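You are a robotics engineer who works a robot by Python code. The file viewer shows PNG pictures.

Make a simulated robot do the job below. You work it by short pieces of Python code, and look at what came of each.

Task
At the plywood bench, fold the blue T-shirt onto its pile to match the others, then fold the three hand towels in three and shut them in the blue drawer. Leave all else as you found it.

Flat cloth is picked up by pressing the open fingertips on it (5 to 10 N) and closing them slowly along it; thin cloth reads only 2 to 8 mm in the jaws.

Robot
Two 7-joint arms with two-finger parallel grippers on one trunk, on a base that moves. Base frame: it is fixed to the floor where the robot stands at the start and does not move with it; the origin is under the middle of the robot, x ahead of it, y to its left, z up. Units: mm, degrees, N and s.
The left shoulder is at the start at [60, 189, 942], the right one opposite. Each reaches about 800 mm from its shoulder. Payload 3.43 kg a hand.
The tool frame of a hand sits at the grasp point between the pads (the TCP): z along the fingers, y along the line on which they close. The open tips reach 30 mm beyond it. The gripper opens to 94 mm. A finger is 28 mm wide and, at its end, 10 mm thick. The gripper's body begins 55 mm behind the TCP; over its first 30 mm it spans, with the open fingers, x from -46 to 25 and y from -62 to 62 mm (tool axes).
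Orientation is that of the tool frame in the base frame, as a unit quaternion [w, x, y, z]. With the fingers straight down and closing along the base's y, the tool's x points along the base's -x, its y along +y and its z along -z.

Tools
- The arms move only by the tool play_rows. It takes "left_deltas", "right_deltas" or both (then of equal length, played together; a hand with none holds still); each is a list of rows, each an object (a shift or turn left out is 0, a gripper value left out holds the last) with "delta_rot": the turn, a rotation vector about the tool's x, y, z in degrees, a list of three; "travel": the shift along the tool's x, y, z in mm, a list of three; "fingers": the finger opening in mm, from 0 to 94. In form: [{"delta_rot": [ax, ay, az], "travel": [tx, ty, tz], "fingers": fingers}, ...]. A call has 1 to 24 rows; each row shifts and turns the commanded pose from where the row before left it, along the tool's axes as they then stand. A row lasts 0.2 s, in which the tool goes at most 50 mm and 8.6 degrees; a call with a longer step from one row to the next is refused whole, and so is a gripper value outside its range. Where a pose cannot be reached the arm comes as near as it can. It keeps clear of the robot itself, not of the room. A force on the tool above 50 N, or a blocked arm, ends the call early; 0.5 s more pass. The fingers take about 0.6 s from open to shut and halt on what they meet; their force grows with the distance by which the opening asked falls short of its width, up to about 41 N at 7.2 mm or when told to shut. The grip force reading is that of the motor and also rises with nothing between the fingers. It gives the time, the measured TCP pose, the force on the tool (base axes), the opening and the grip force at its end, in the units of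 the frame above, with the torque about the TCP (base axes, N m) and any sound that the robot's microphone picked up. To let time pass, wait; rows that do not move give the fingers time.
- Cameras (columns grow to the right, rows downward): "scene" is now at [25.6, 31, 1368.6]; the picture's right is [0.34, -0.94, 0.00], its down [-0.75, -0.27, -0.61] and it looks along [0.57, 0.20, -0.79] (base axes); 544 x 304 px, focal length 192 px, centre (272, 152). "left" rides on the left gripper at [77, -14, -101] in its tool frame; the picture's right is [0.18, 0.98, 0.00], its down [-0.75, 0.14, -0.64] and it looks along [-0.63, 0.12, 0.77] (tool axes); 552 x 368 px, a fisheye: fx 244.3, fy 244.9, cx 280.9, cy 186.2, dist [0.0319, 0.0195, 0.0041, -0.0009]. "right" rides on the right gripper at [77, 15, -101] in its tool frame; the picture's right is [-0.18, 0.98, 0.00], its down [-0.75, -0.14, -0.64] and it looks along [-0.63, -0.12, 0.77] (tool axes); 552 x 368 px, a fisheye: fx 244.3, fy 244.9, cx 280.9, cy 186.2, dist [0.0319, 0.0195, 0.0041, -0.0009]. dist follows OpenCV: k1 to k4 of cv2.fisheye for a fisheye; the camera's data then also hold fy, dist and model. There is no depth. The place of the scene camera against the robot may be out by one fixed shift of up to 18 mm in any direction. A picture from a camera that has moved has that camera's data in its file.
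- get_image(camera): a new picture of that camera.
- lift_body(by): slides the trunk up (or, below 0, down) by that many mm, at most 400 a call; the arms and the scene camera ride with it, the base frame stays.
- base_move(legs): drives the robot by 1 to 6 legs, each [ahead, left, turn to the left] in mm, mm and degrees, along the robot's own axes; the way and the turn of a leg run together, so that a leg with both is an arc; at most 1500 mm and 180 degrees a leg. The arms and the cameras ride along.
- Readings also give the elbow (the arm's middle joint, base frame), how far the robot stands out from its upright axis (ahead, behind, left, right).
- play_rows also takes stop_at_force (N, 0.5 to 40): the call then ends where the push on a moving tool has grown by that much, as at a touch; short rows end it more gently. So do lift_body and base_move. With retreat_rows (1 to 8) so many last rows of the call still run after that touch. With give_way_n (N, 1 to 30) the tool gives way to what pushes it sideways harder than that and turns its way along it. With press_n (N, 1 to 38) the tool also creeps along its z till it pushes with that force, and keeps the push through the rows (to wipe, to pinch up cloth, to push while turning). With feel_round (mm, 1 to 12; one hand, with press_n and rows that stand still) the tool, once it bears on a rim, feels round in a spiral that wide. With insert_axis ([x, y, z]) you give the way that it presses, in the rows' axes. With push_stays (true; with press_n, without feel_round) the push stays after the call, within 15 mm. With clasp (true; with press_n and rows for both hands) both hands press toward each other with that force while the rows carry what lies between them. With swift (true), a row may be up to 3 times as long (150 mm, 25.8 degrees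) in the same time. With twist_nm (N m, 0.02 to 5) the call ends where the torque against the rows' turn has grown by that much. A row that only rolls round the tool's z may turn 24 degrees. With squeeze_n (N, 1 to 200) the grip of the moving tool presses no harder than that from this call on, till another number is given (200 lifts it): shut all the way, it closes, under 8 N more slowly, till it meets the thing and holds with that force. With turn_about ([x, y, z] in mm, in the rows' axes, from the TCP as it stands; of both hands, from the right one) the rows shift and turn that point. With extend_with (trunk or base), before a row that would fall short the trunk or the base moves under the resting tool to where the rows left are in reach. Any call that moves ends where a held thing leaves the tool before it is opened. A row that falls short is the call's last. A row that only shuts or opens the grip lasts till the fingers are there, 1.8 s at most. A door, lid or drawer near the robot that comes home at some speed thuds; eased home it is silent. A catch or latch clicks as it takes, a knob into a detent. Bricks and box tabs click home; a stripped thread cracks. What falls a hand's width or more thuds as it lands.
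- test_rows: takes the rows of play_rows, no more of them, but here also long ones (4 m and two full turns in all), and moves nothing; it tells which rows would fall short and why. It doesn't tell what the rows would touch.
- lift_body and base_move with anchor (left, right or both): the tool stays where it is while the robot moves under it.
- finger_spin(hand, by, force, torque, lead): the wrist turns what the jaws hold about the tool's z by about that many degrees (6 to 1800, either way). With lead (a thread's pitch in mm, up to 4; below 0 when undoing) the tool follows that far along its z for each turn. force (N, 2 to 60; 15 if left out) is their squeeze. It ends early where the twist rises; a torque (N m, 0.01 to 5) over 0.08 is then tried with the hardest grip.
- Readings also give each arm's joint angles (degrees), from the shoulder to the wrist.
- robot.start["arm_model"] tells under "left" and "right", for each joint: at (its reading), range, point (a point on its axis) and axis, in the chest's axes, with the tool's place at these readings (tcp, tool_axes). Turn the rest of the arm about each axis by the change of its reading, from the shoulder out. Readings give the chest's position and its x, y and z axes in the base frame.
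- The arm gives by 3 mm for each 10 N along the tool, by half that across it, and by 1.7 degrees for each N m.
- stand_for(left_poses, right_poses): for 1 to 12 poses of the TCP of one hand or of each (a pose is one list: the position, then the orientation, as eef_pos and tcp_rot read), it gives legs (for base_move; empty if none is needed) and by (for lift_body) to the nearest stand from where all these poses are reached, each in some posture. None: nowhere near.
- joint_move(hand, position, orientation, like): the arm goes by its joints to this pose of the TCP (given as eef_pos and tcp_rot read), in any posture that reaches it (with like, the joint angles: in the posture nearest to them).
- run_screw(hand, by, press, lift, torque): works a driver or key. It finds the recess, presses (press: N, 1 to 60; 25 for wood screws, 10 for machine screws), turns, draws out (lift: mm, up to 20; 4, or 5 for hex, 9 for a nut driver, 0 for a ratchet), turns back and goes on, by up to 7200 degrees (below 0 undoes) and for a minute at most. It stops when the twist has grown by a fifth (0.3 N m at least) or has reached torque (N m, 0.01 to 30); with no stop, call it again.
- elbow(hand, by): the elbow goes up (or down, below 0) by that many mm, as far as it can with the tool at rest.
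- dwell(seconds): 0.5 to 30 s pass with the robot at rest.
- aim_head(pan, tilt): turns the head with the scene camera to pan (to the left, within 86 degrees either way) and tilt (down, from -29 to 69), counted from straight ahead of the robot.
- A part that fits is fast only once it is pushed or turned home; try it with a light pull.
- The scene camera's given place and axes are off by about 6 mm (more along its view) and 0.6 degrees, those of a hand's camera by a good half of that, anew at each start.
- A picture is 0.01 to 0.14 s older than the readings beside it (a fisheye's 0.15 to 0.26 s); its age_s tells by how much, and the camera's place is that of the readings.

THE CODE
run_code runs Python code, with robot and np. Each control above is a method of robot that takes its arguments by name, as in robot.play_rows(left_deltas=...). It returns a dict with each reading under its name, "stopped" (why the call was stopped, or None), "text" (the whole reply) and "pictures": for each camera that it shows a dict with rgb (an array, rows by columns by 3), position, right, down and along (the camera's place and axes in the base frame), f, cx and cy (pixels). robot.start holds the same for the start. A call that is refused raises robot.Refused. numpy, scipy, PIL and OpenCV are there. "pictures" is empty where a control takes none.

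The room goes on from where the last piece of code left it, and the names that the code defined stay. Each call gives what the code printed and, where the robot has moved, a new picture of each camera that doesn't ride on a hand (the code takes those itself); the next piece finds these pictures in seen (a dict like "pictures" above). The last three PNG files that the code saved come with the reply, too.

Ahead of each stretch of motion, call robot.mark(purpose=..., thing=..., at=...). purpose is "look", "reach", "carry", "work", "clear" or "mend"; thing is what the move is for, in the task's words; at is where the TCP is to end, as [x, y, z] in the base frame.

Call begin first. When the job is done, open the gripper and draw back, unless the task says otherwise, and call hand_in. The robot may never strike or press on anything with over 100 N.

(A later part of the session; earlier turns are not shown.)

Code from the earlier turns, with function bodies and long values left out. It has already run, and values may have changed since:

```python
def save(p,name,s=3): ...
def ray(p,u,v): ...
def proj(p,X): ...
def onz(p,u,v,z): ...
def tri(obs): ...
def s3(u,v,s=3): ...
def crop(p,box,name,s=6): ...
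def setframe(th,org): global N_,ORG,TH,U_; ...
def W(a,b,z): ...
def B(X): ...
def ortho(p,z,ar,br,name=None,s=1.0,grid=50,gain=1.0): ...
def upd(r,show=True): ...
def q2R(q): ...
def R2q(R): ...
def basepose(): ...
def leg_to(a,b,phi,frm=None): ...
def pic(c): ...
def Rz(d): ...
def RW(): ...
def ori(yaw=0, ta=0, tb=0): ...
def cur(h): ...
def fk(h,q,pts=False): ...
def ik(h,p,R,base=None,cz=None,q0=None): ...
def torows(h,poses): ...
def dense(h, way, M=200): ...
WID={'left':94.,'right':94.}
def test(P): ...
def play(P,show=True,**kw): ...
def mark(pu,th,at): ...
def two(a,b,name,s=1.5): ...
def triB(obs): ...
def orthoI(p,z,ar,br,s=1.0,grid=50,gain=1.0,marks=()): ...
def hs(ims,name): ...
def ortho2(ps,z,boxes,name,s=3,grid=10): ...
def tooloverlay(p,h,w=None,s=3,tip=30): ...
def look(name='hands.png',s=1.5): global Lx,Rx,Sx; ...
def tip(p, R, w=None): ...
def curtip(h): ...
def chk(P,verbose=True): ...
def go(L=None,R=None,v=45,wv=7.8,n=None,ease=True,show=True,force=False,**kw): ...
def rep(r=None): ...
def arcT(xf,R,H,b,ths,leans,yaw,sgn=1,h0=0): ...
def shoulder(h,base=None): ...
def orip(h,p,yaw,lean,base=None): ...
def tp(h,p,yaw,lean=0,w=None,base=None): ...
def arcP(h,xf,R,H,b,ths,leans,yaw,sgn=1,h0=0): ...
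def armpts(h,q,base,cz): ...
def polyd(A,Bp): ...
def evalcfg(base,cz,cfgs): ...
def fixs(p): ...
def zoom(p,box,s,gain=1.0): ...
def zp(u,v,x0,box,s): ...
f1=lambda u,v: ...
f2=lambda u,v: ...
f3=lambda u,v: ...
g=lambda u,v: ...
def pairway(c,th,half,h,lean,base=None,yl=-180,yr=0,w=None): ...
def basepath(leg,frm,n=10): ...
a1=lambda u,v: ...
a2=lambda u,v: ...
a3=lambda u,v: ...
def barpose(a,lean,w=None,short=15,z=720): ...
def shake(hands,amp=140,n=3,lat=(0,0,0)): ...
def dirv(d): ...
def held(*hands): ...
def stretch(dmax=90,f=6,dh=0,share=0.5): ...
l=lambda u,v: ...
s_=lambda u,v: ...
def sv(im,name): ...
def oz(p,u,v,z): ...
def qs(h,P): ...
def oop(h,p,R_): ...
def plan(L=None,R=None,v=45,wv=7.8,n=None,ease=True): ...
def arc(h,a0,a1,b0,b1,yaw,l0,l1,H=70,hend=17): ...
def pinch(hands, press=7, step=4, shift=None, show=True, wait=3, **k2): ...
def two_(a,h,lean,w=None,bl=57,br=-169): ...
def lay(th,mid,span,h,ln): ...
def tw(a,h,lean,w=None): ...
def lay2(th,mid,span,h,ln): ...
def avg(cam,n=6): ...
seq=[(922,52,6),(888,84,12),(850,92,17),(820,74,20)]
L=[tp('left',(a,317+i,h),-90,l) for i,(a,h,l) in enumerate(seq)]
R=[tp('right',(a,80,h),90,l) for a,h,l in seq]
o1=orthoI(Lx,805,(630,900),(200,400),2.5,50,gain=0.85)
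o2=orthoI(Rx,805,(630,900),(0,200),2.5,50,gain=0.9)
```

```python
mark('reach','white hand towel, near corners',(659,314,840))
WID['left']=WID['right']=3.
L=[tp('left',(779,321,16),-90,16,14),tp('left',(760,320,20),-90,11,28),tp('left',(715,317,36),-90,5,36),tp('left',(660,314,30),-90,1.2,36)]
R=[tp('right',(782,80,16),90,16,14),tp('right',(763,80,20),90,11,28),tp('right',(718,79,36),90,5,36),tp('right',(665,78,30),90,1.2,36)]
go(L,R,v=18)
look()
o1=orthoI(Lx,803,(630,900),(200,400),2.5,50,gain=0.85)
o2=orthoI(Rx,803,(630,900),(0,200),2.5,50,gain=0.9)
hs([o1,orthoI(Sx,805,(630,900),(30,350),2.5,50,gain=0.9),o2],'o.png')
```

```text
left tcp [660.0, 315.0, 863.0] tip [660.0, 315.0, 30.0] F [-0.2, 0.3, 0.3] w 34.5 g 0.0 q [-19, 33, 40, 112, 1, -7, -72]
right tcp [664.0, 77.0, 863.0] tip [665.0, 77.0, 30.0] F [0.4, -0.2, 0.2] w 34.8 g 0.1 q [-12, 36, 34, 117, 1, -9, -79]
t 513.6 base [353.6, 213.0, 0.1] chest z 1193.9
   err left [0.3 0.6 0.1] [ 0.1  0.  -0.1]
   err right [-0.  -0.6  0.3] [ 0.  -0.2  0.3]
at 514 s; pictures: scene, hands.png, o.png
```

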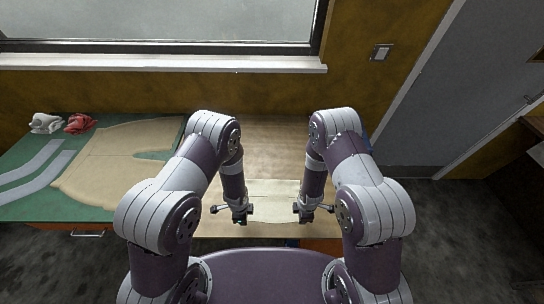

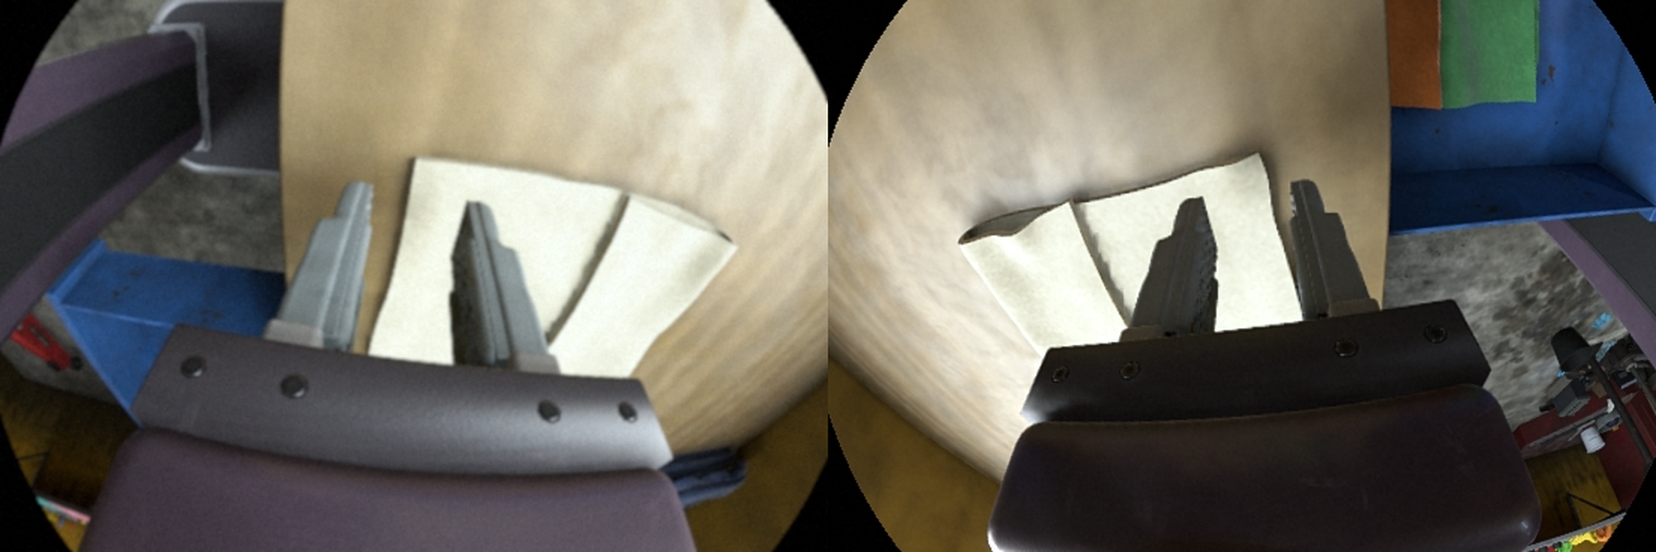

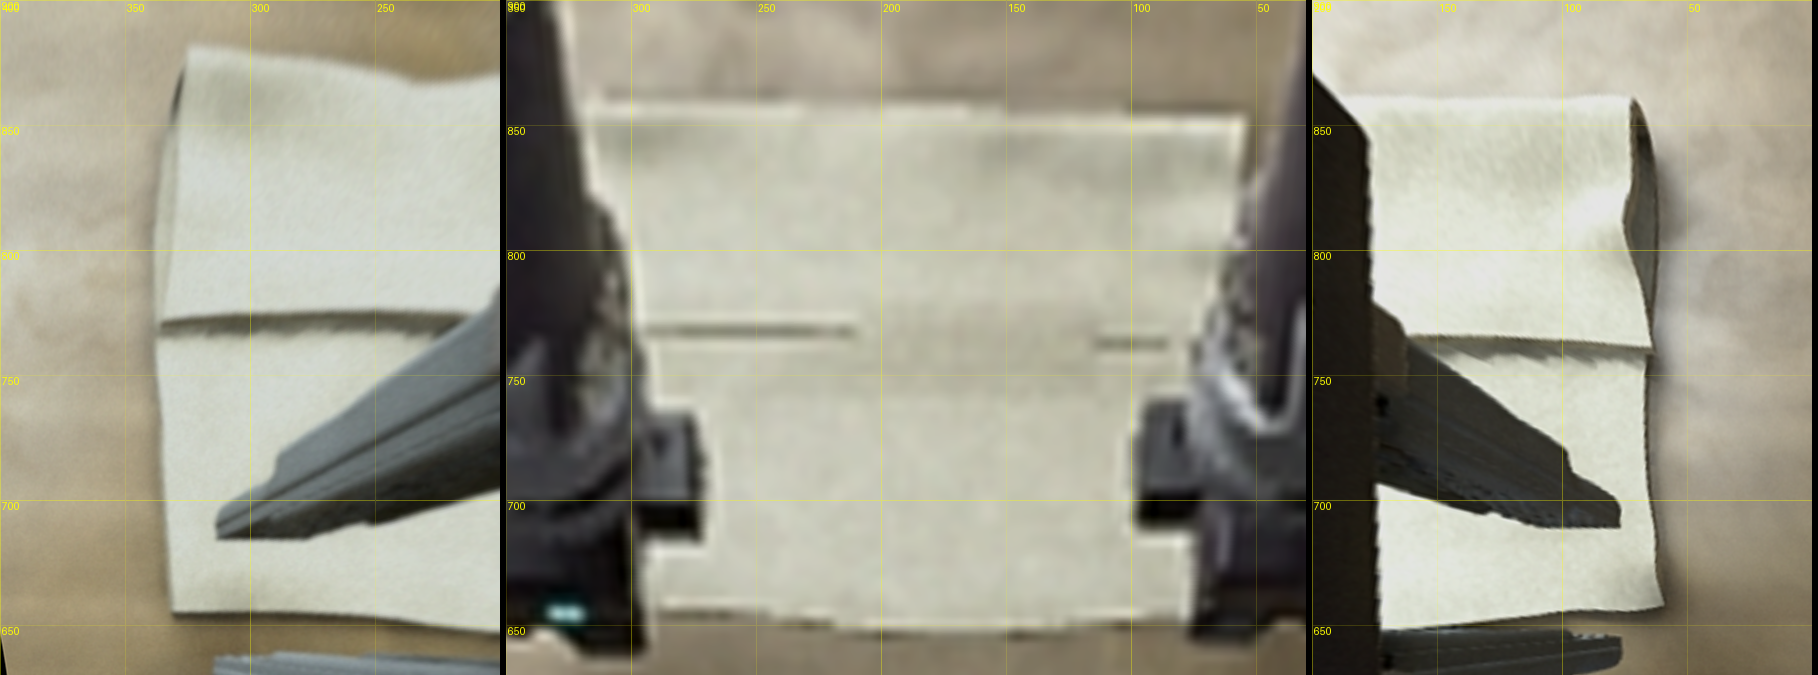

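```python
go([tp('left',(658,314,10),-90,1.2,36)],[tp('right',(659,78,10),90,1.2,36)],v=20,show=False)
pinch(['left','right'],press=6.5,shift={'left':(11,0,0),'right':(11,0,0)},wait=4,squeeze_n=35)
held('left','right')
look()
```

```text
left tcp [668.0, 314.0, 833.0] tip [669.0, 314.0, 0.0] F [-1.5, 1.0, 8.4] w 2.0 g 41.5 q [-19, 39, 41, 106, 0, -8, -72]
right tcp [669.0, 78.0, 837.0] tip [669.0, 78.0, 4.0] F [-1.1, -2.2, 12.2] w 4.1 g 33.0 q [-12, 42, 35, 112, 3, -10, -81]
t 517.3 base [353.6, 213.0, 0.1] chest z 1194.0
at 517 s; pictures: scene, hands.png
```

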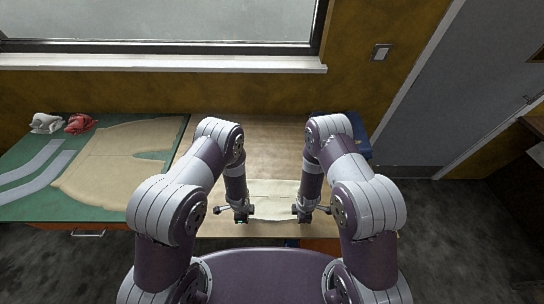

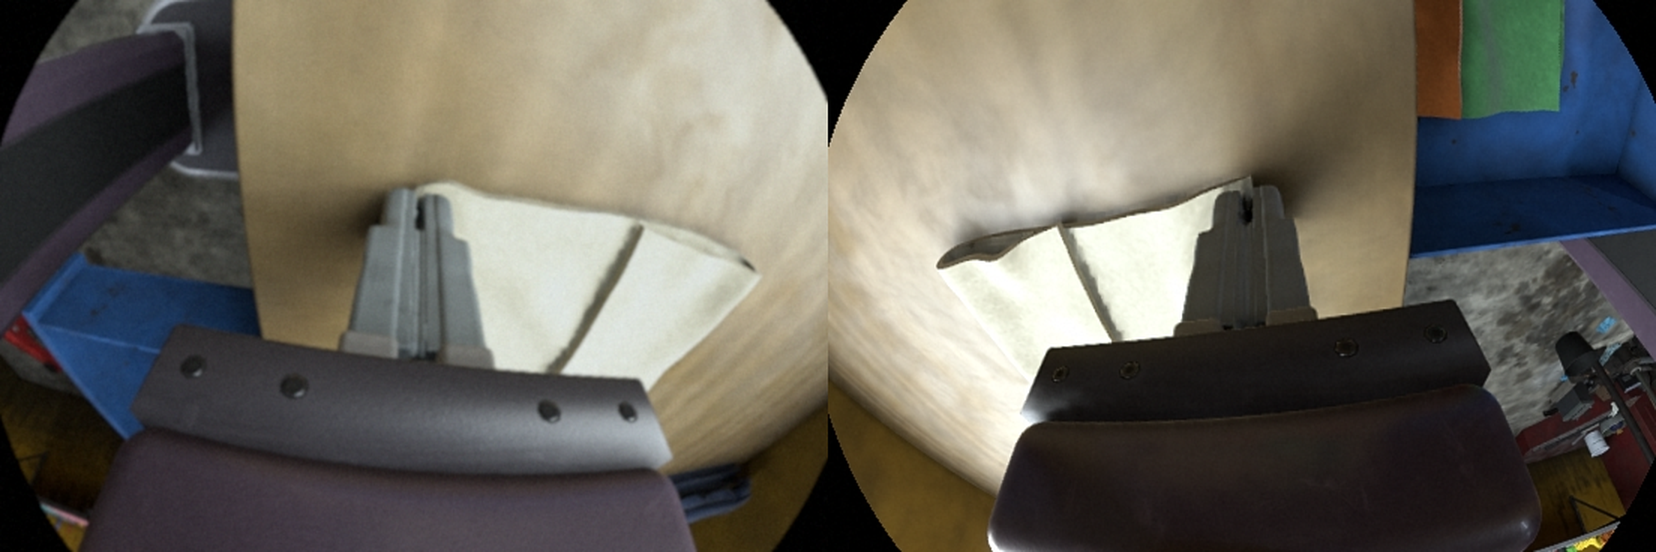

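```python
mark('work','white hand towel, fold the near third',(838,318,855))
seq=[(676,22,0),(695,55,-3),(728,84,-7),(766,92,-11),(798,76,-13)]
L=[tp('left',(a,314+i,h),-90,l) for i,(a,h,l) in enumerate(seq)]
R=[tp('right',(a,78+i*0.7,h),90,l) for i,(a,h,l) in enumerate(seq)]
go(L,R,v=24)
look()
o1=orthoI(Lx,805,(680,900),(200,400),2.5,50,gain=0.85)
o2=orthoI(Rx,805,(680,900),(0,200),2.5,50,gain=0.9)
hs([o1,orthoI(Sx,805,(680,900),(30,350),2.5,50,gain=0.9),o2],'o.png')
```

```text
STOPPED: stopped in row 5 (left hand): the held thing left the tool; the commanded pose is now the measured one
left tcp [725.0, 316.0, 911.0] tip [722.0, 317.0, 78.0] F [0.0, 0.3, 0.6] w 0.0 g 32.1 q [-15, 34, 28, 104, 0, 20, -74]
right tcp [725.0, 79.0, 908.0] tip [722.0, 79.0, 75.0] F [-0.2, 0.0, 0.4] w 2.6 g 27.5 q [-10, 38, 20, 110, 1, 17, -81]
t 519.1 base [353.6, 213.0, 0.1] chest z 1193.9
  | stopped in row 5 (left hand): the held thing left the tool; the commanded pose is now the measured one
   err left [-79.9  -1.    2.5] [-1.  -6.9  0.2]
   err right [-80.   -2.5   0.1] [ 1.2 -6.8 -0. ]
at 519 s; pictures: scene, hands.png, o.png
```

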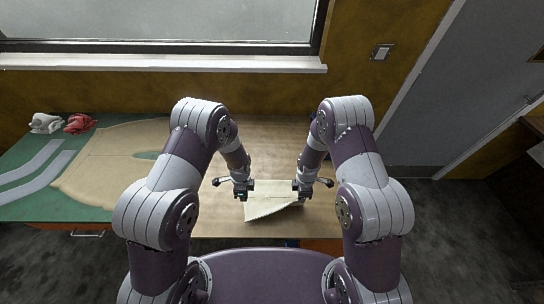

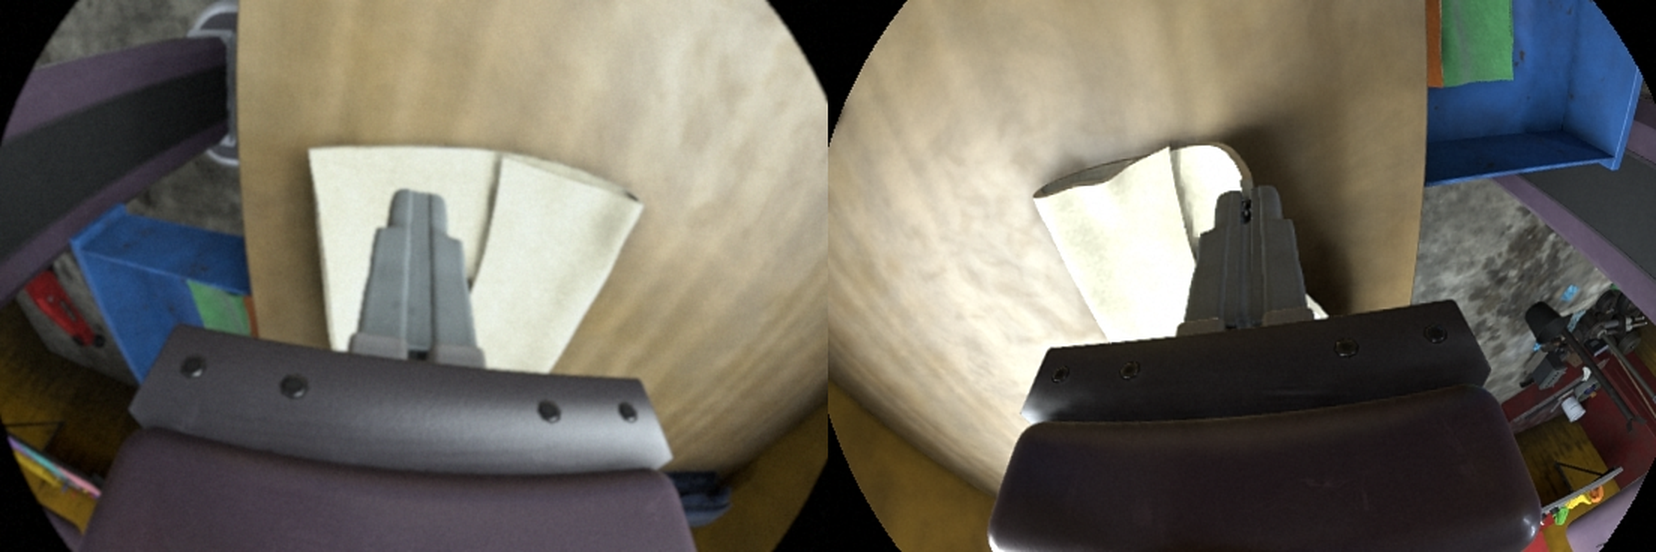

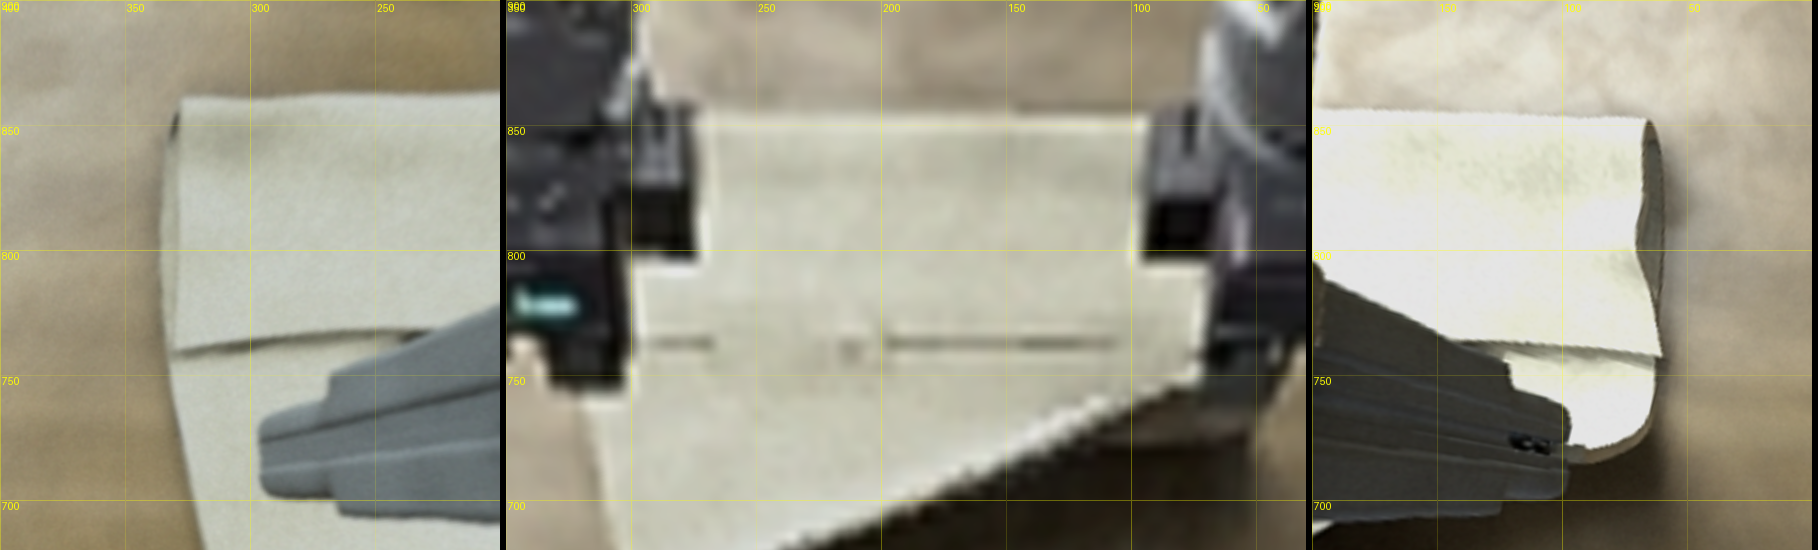

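```python
print(oz(Lx,309/1.5,148/1.5,802))
mark('mend','white hand towel, near left corner that slipped',(657,308,840))
WID['left']=0.
go([tp('left',(690,312,62),-90,-2,24),tp('left',(658,308,30),-90,0.5,36)],[tp('right',(692,78,52),90,-3),tp('right',(672,77,14),90,0)],v=22)
look()
o1=orthoI(Lx,802,(610,790),(230,370),4,10,gain=0.85)
hs([o1,orthoI(Sx,802,(610,880),(30,350),2.5,50,gain=0.9)],'o.png')
```

```text
[644. 310. 802.]
left tcp [658.0, 308.0, 863.0] tip [658.0, 308.0, 30.0] F [0.2, 0.5, 0.4] w 36.0 g 0.0 q [-21, 35, 37, 113, 1, -7, -70]
right tcp [672.0, 77.0, 847.0] tip [672.0, 77.0, 14.0] F [0.1, -0.2, 0.6] w 2.6 g 27.4 q [-12, 43, 31, 115, 1, -9, -80]
t 520.9 base [353.6, 213.0, 0.1] chest z 1197.0
   err left [-0.1 -0.   0.3] [-0.1 -0.1 -0.1]
   err right [-0.2 -0.2 -0.2] [-0.1 -0.1 -0. ]
at 521 s; pictures: scene, hands.png, o.png
```

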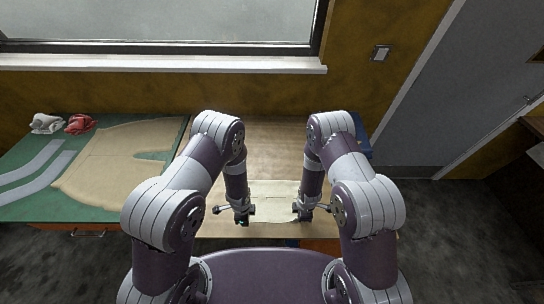

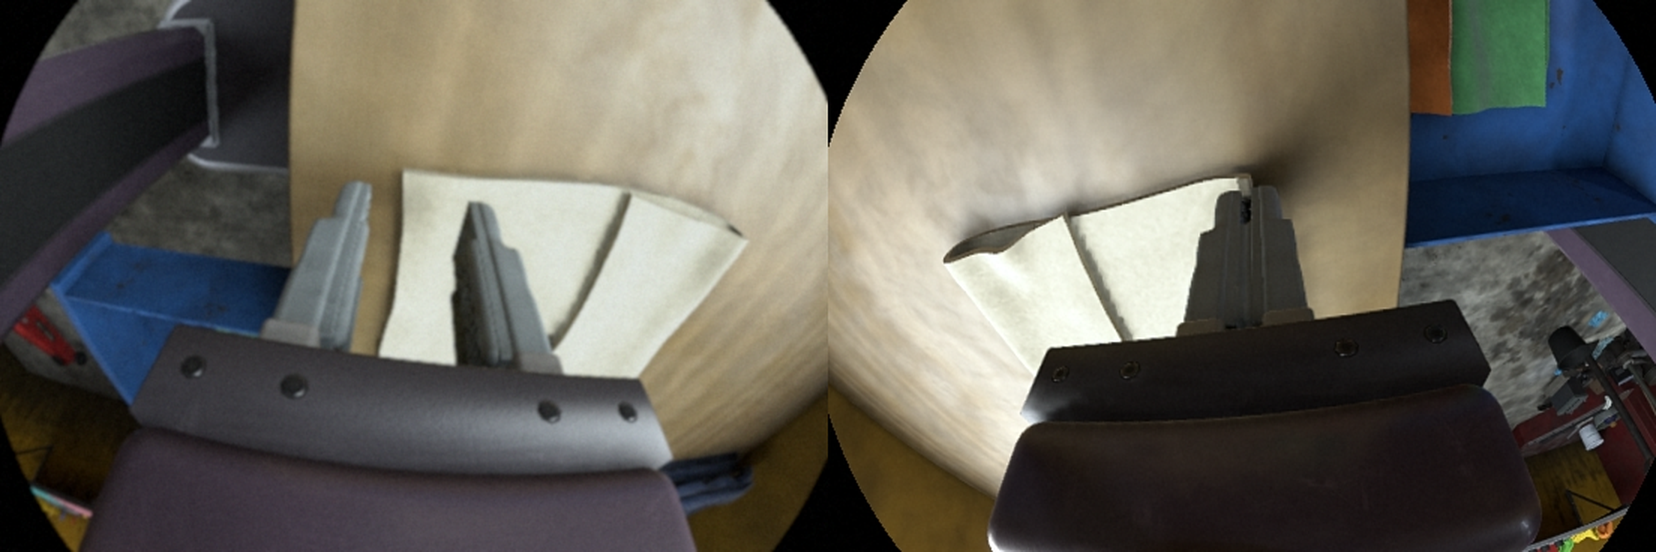

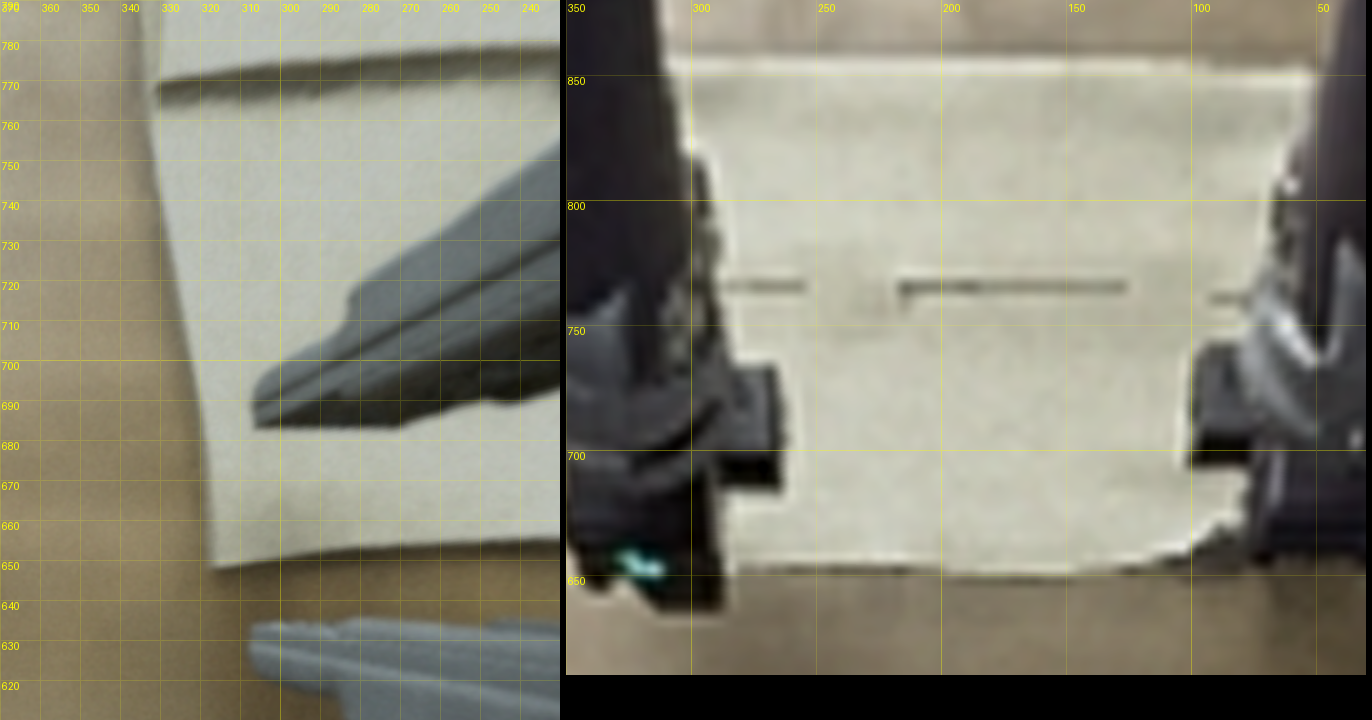

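```python
go([tp('left',(657,301,10),-86,0.8,36)],v=20,show=False)
pinch(['left'],press=7,shift={'left':(10,0.7,0)},wait=4,squeeze_n=35)
look()
```

```text
left tcp [666.0, 302.0, 833.0] tip [667.0, 301.0, 0.0] F [-1.7, 0.4, 8.7] w 2.0 g 41.0 q [-21, 41, 38, 107, -2, -7, -63]
right tcp [672.0, 77.0, 847.0] tip [672.0, 77.0, 14.0] F [0.2, -0.2, 0.4] w 2.6 g 27.2 q [-12, 43, 31, 115, 1, -8, -80]
t 524.6 base [353.6, 213.0, 0.1] chest z 1197.0
at 525 s; pictures: scene, hands.png
```

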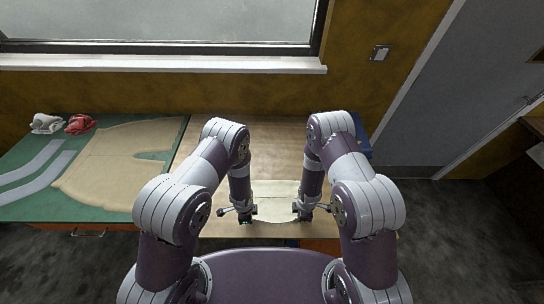

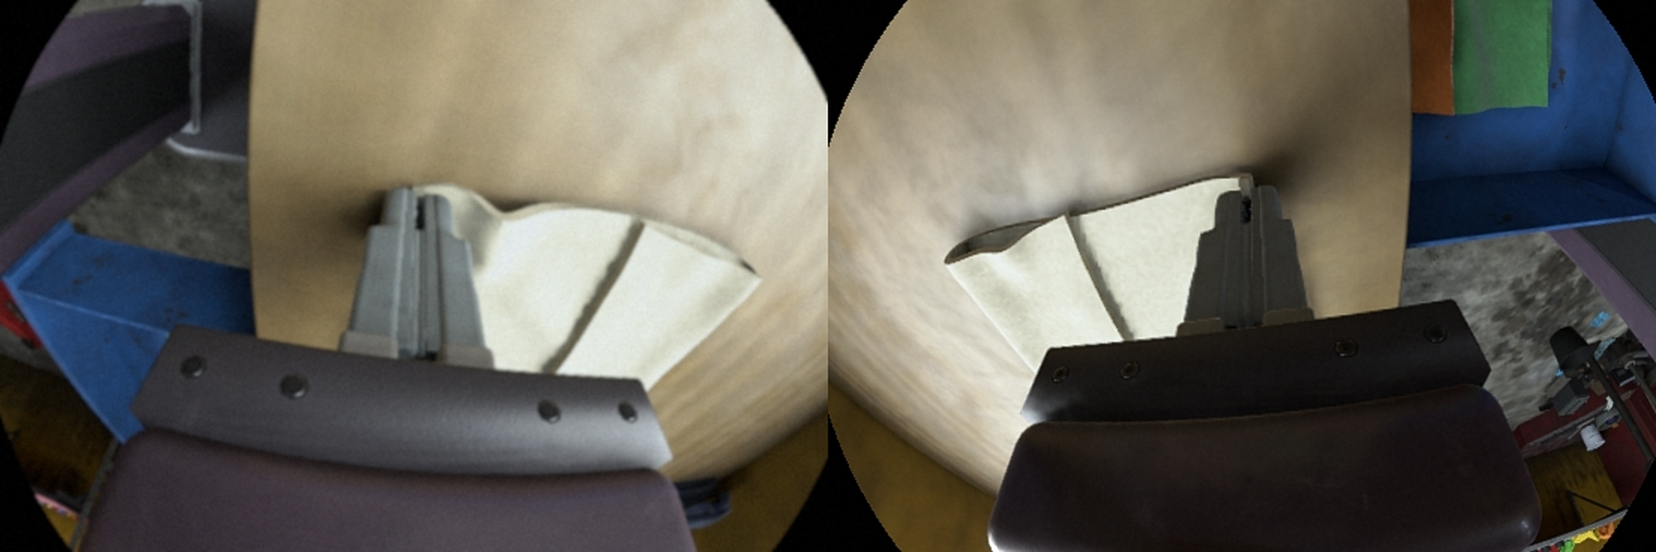

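```python
La=avg('left',6); Ra=avg('right',6)
hs([zoom(La,(245,105,365,185),8,0.9),zoom(Ra,(230,105,320,185),8,1.2)],'z.png')
p,R=cur('left'); print(R.round(3))
```

```text
[[-0.073  0.997  0.008]
 [ 0.997  0.073 -0.007]
 [-0.007  0.007 -1.   ]]
at 525 s; pictures: z.png
```

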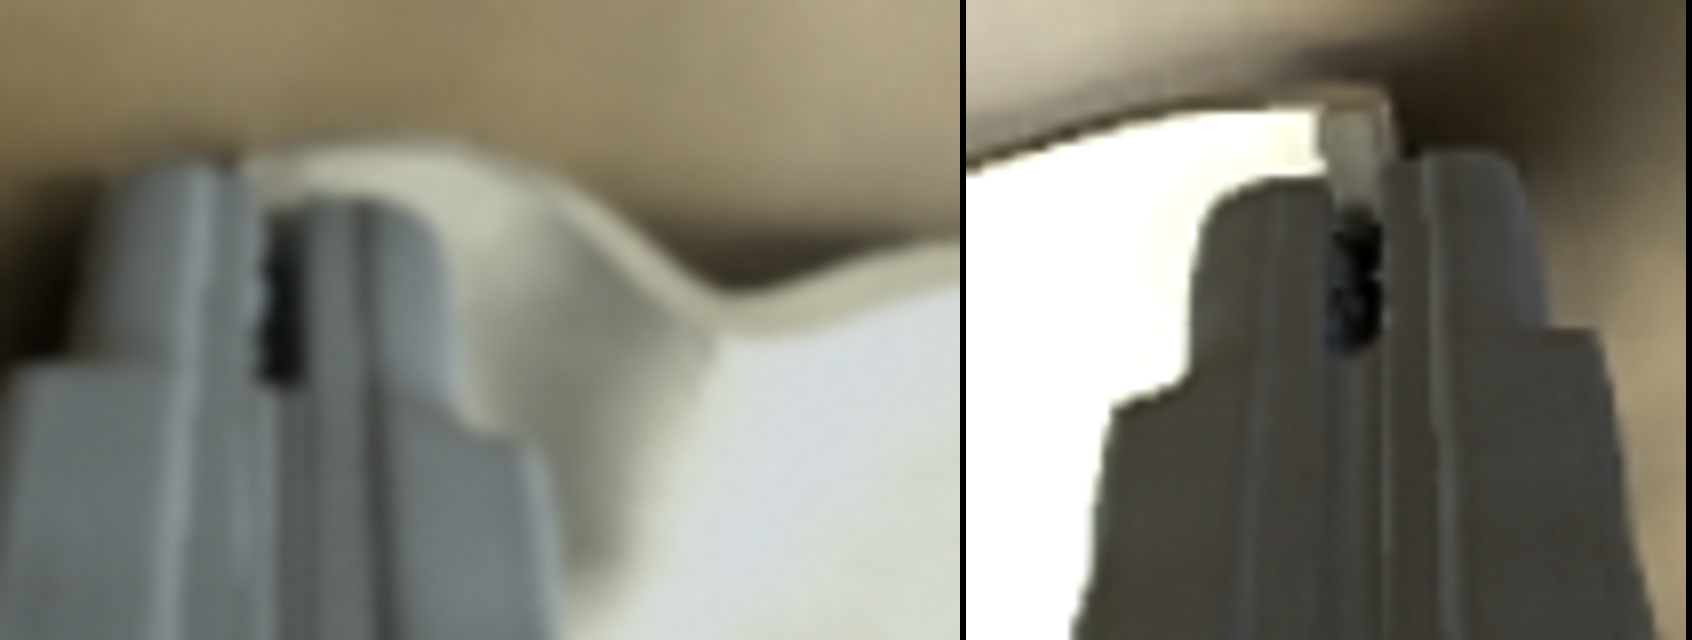

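```python
WID['left']=3.
go([tp('left',(667,301,10),-86,0,10),tp('left',(667,301,24),-87,-1,44)],v=12)
look()
o1=orthoI(Lx,802,(610,790),(230,370),4,10,gain=0.85)
sv(o1,'o.png')
```

```text
left tcp [667.0, 300.0, 855.0] tip [667.0, 301.0, 22.0] F [0.2, 0.2, 0.3] w 43.8 g 0.1 q [-22, 38, 37, 109, 2, -3, -68]
right tcp [672.0, 77.0, 847.0] tip [672.0, 77.0, 14.0] F [0.4, -0.2, 0.4] w 2.6 g 27.7 q [-12, 43, 31, 115, 1, -9, -80]
t 525.6 base [353.7, 212.9, 0.1] chest z 1197.0
   err left [-0.1 -0.5 -2.2] [ 0.2 -0.1 -0.1]
at 526 s; pictures: scene, hands.png, o.png
```

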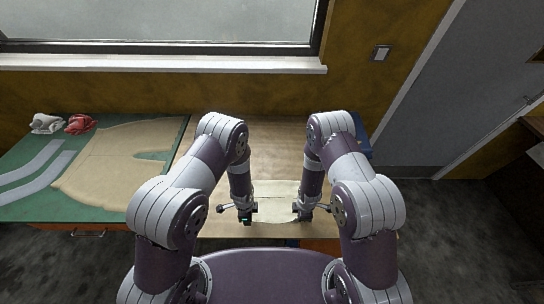

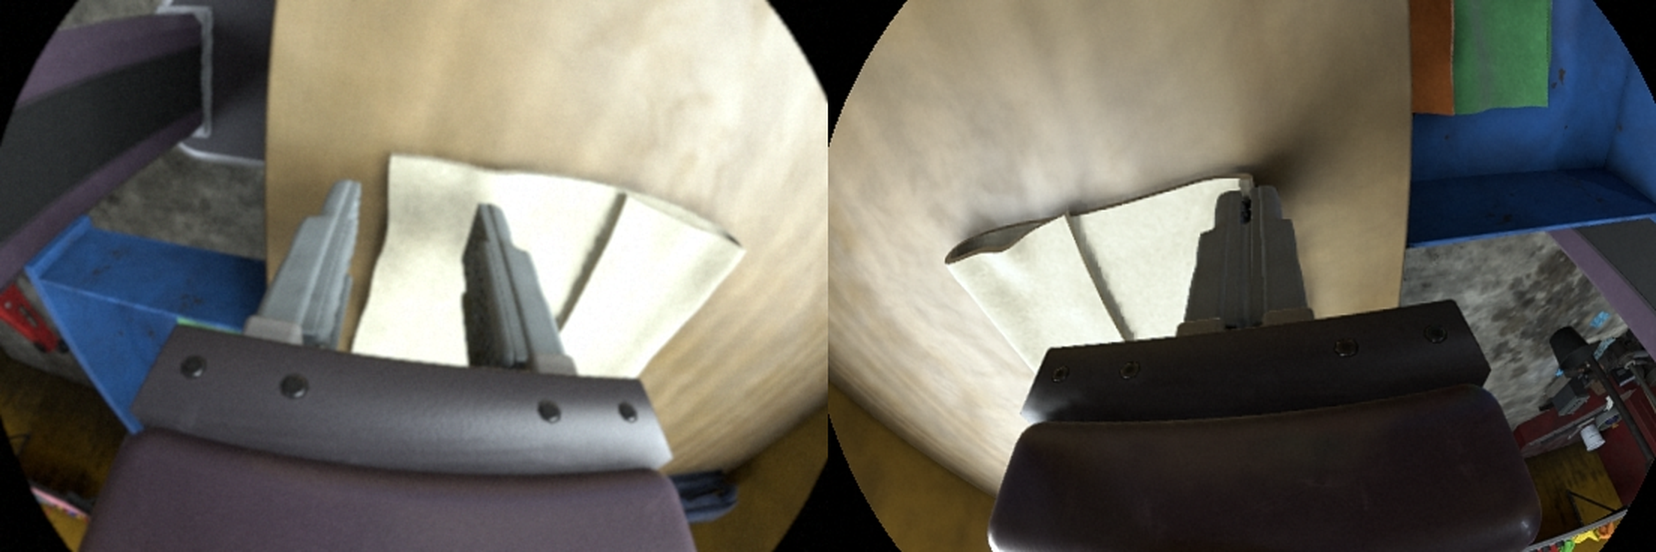

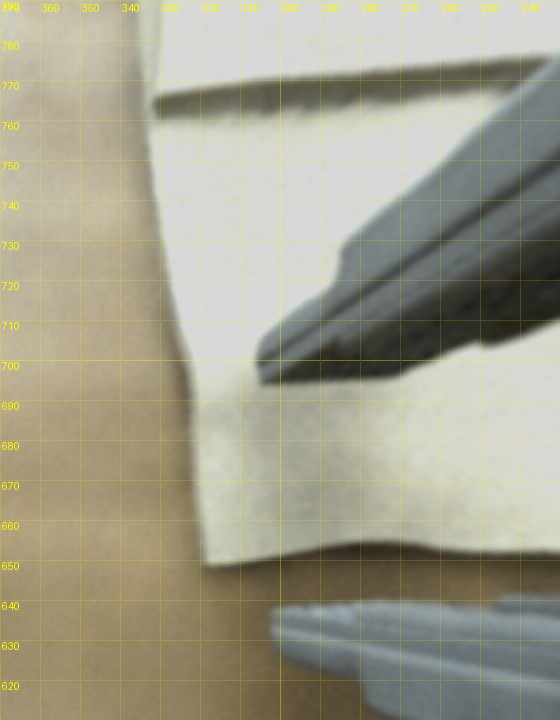

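```python
go([tp('left',(657,302,10),-87,-1.2,44)],v=20,show=False)
pinch(['left'],press=8,shift={'left':(10,0.5,0)},wait=4,squeeze_n=35)
look()
La=avg('left',3)
sv(zoom(La,(225,105,365,185),7,0.9),'z.png')
```

```text
left tcp [667.0, 303.0, 834.0] tip [666.0, 303.0, 1.0] F [-1.6, -1.4, 8.5] w 2.6 g 41.1 q [-21, 42, 38, 106, -2, -4, -63]
right tcp [672.0, 77.0, 847.0] tip [672.0, 77.0, 14.0] F [0.3, -0.2, 0.3] w 2.6 g 27.2 q [-12, 43, 31, 115, 1, -8, -80]
t 529.7 base [353.6, 213.0, 0.1] chest z 1197.0
at 530 s; pictures: scene, hands.png, z.png
```

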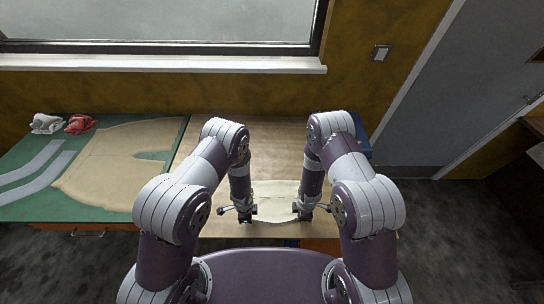

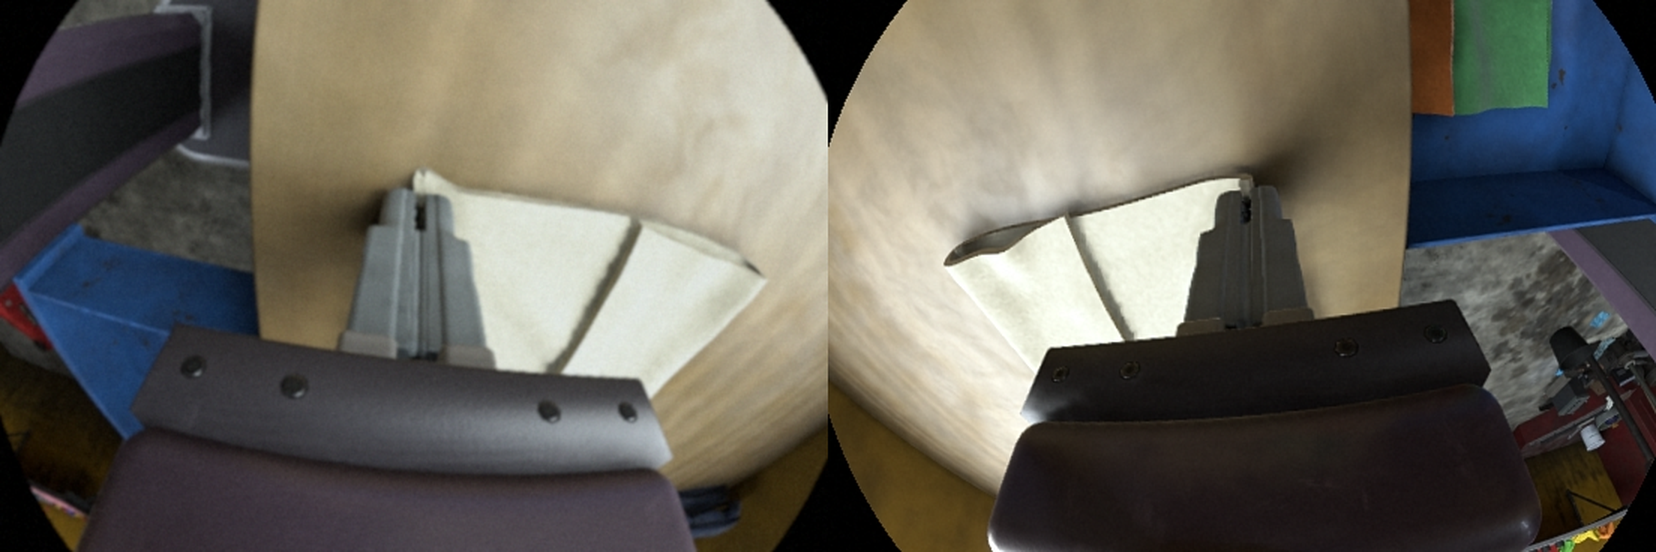

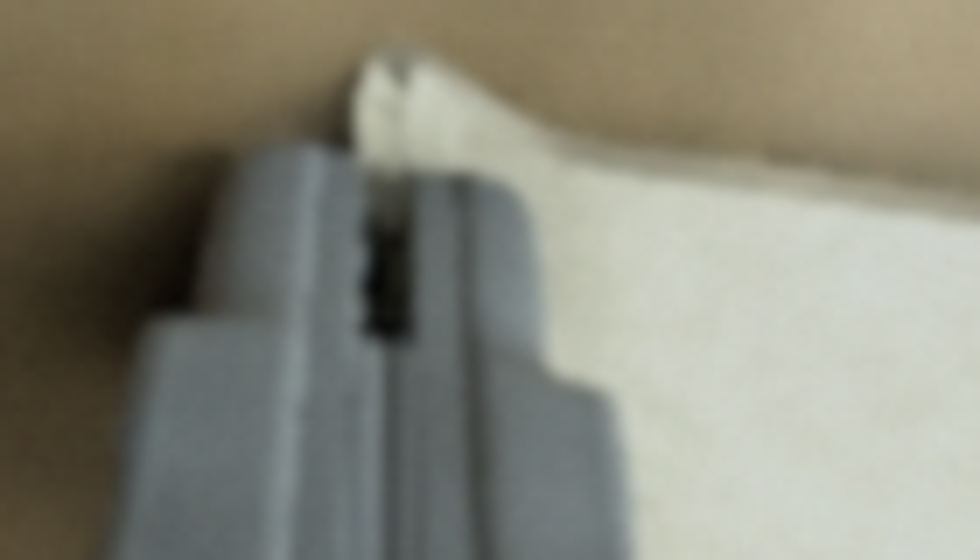

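```python
held('left','right')
mark('work','white hand towel, fold the near third',(838,316,855))
L=[tp('left',(a,b,h),y,l) for a,b,h,y,l in [(674,305,22,-88,-1),(695,309,53,-89,-3),(728,312,80,-90,-7),(766,314,88,-90,-11),(798,315,74,-90,-13)]]
R=[tp('right',(a,b,h),90,l) for a,b,h,l in [(677,77,26,0),(695,77,55,-3),(728,78,83,-7),(764,79,90,-11),(796,80,75,-13)]]
go(L,R,v=22)
held('left','right')
look()
o1=orthoI(Lx,805,(680,900),(200,400),2.5,50,gain=0.85)
o2=orthoI(Rx,805,(680,900),(0,200),2.5,50,gain=0.9)
hs([o1,orthoI(Sx,805,(680,900),(30,350),2.5,50,gain=0.9),o2],'o.png')
```

```text
left tcp [805.0, 313.0, 904.0] tip [799.0, 314.0, 71.0] F [0.1, 0.2, 0.2] w 2.3 g 41.1 q [-13, 54, 12, 86, 0, 41, -77]
right tcp [802.0, 81.0, 908.0] tip [796.0, 80.0, 75.0] F [0.0, 0.0, 0.1] w 2.6 g 27.2 q [-8, 51, 16, 86, 0, 40, -82]
t 532.2 base [353.6, 213.0, 0.1] chest z 1200.0
   err left [ 0.9 -0.9 -2.6] [ 0.2 -0.1 -0.1]
   err right [-0.2 -0.4  0.5] [ 0.1 -0.1  0. ]
at 532 s; pictures: scene, hands.png, o.png
```

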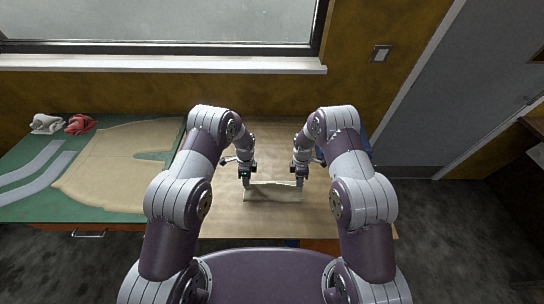

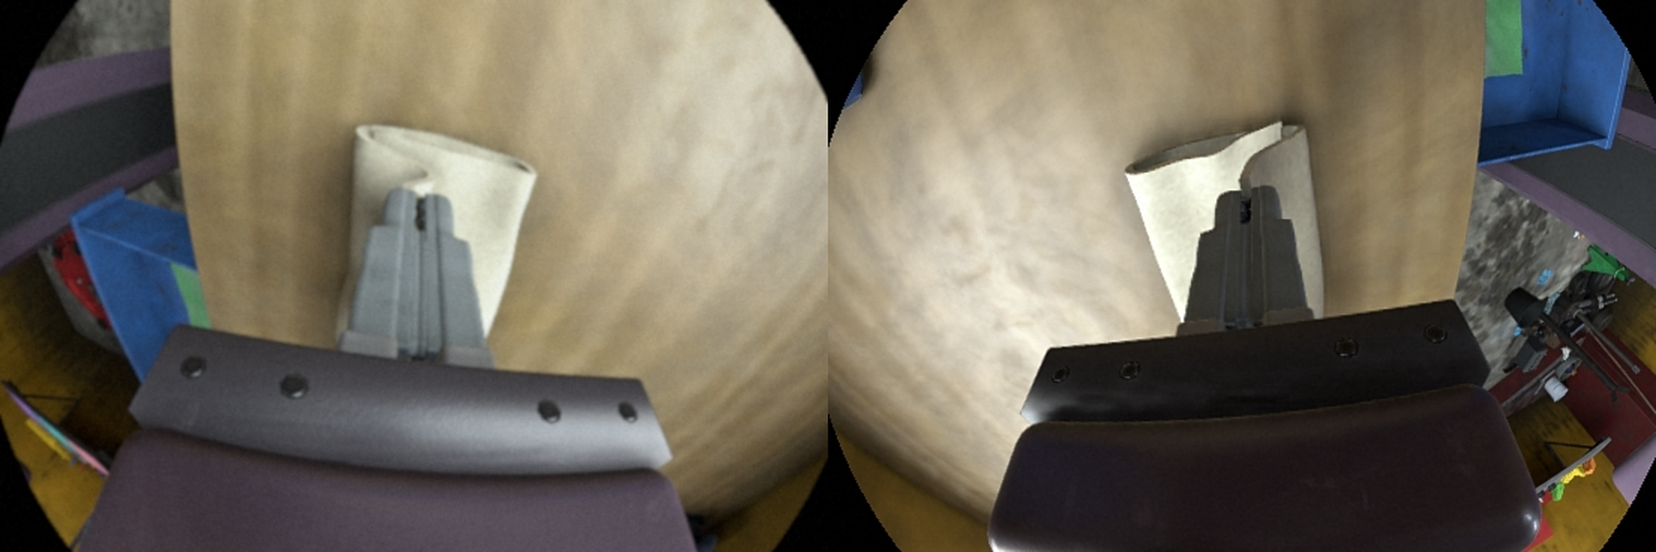

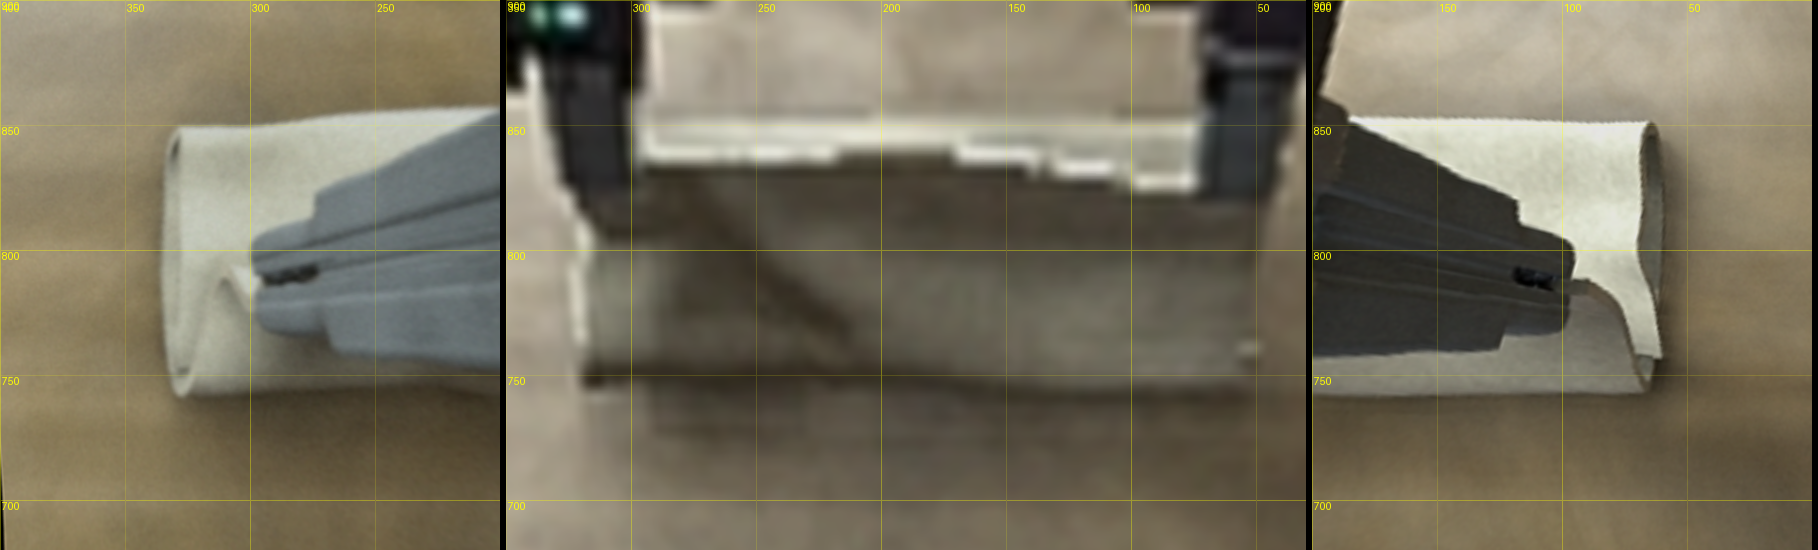

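```python
go([tp('left',(826,316,55),-90,-12),tp('left',(836,316,22),-90,-9)],[tp('right',(826,80,55),90,-12),tp('right',(838,80,22),90,-9)],v=20)
held('left','right')
look()
o1=orthoI(Lx,806,(700,900),(200,400),3,50,gain=0.85)
o2=orthoI(Rx,806,(700,900),(0,200),3,50,gain=0.9)
hs([o1,orthoI(Sx,806,(700,900),(30,350),2,50,gain=0.9),o2],'o.png')
```

```text
left tcp [841.0, 315.0, 855.0] tip [836.0, 316.0, 22.0] F [0.1, 0.0, 0.6] w 2.3 g 40.7 q [-11, 64, 11, 76, 0, 38, -79]
right tcp [843.0, 81.0, 854.0] tip [838.0, 81.0, 21.0] F [0.2, -0.3, 1.1] w 2.6 g 28.0 q [-8, 62, 14, 74, 0, 38, -82]
t 533.6 base [353.6, 213.0, 0.1] chest z 1200.0
   err left [ 0.1 -0.2  0.1] [-0.3  0.2 -0.1]
   err right [ 0.2  0.7 -0.7] [-0.1  0.3 -0. ]
at 534 s; pictures: scene, hands.png, o.png
```

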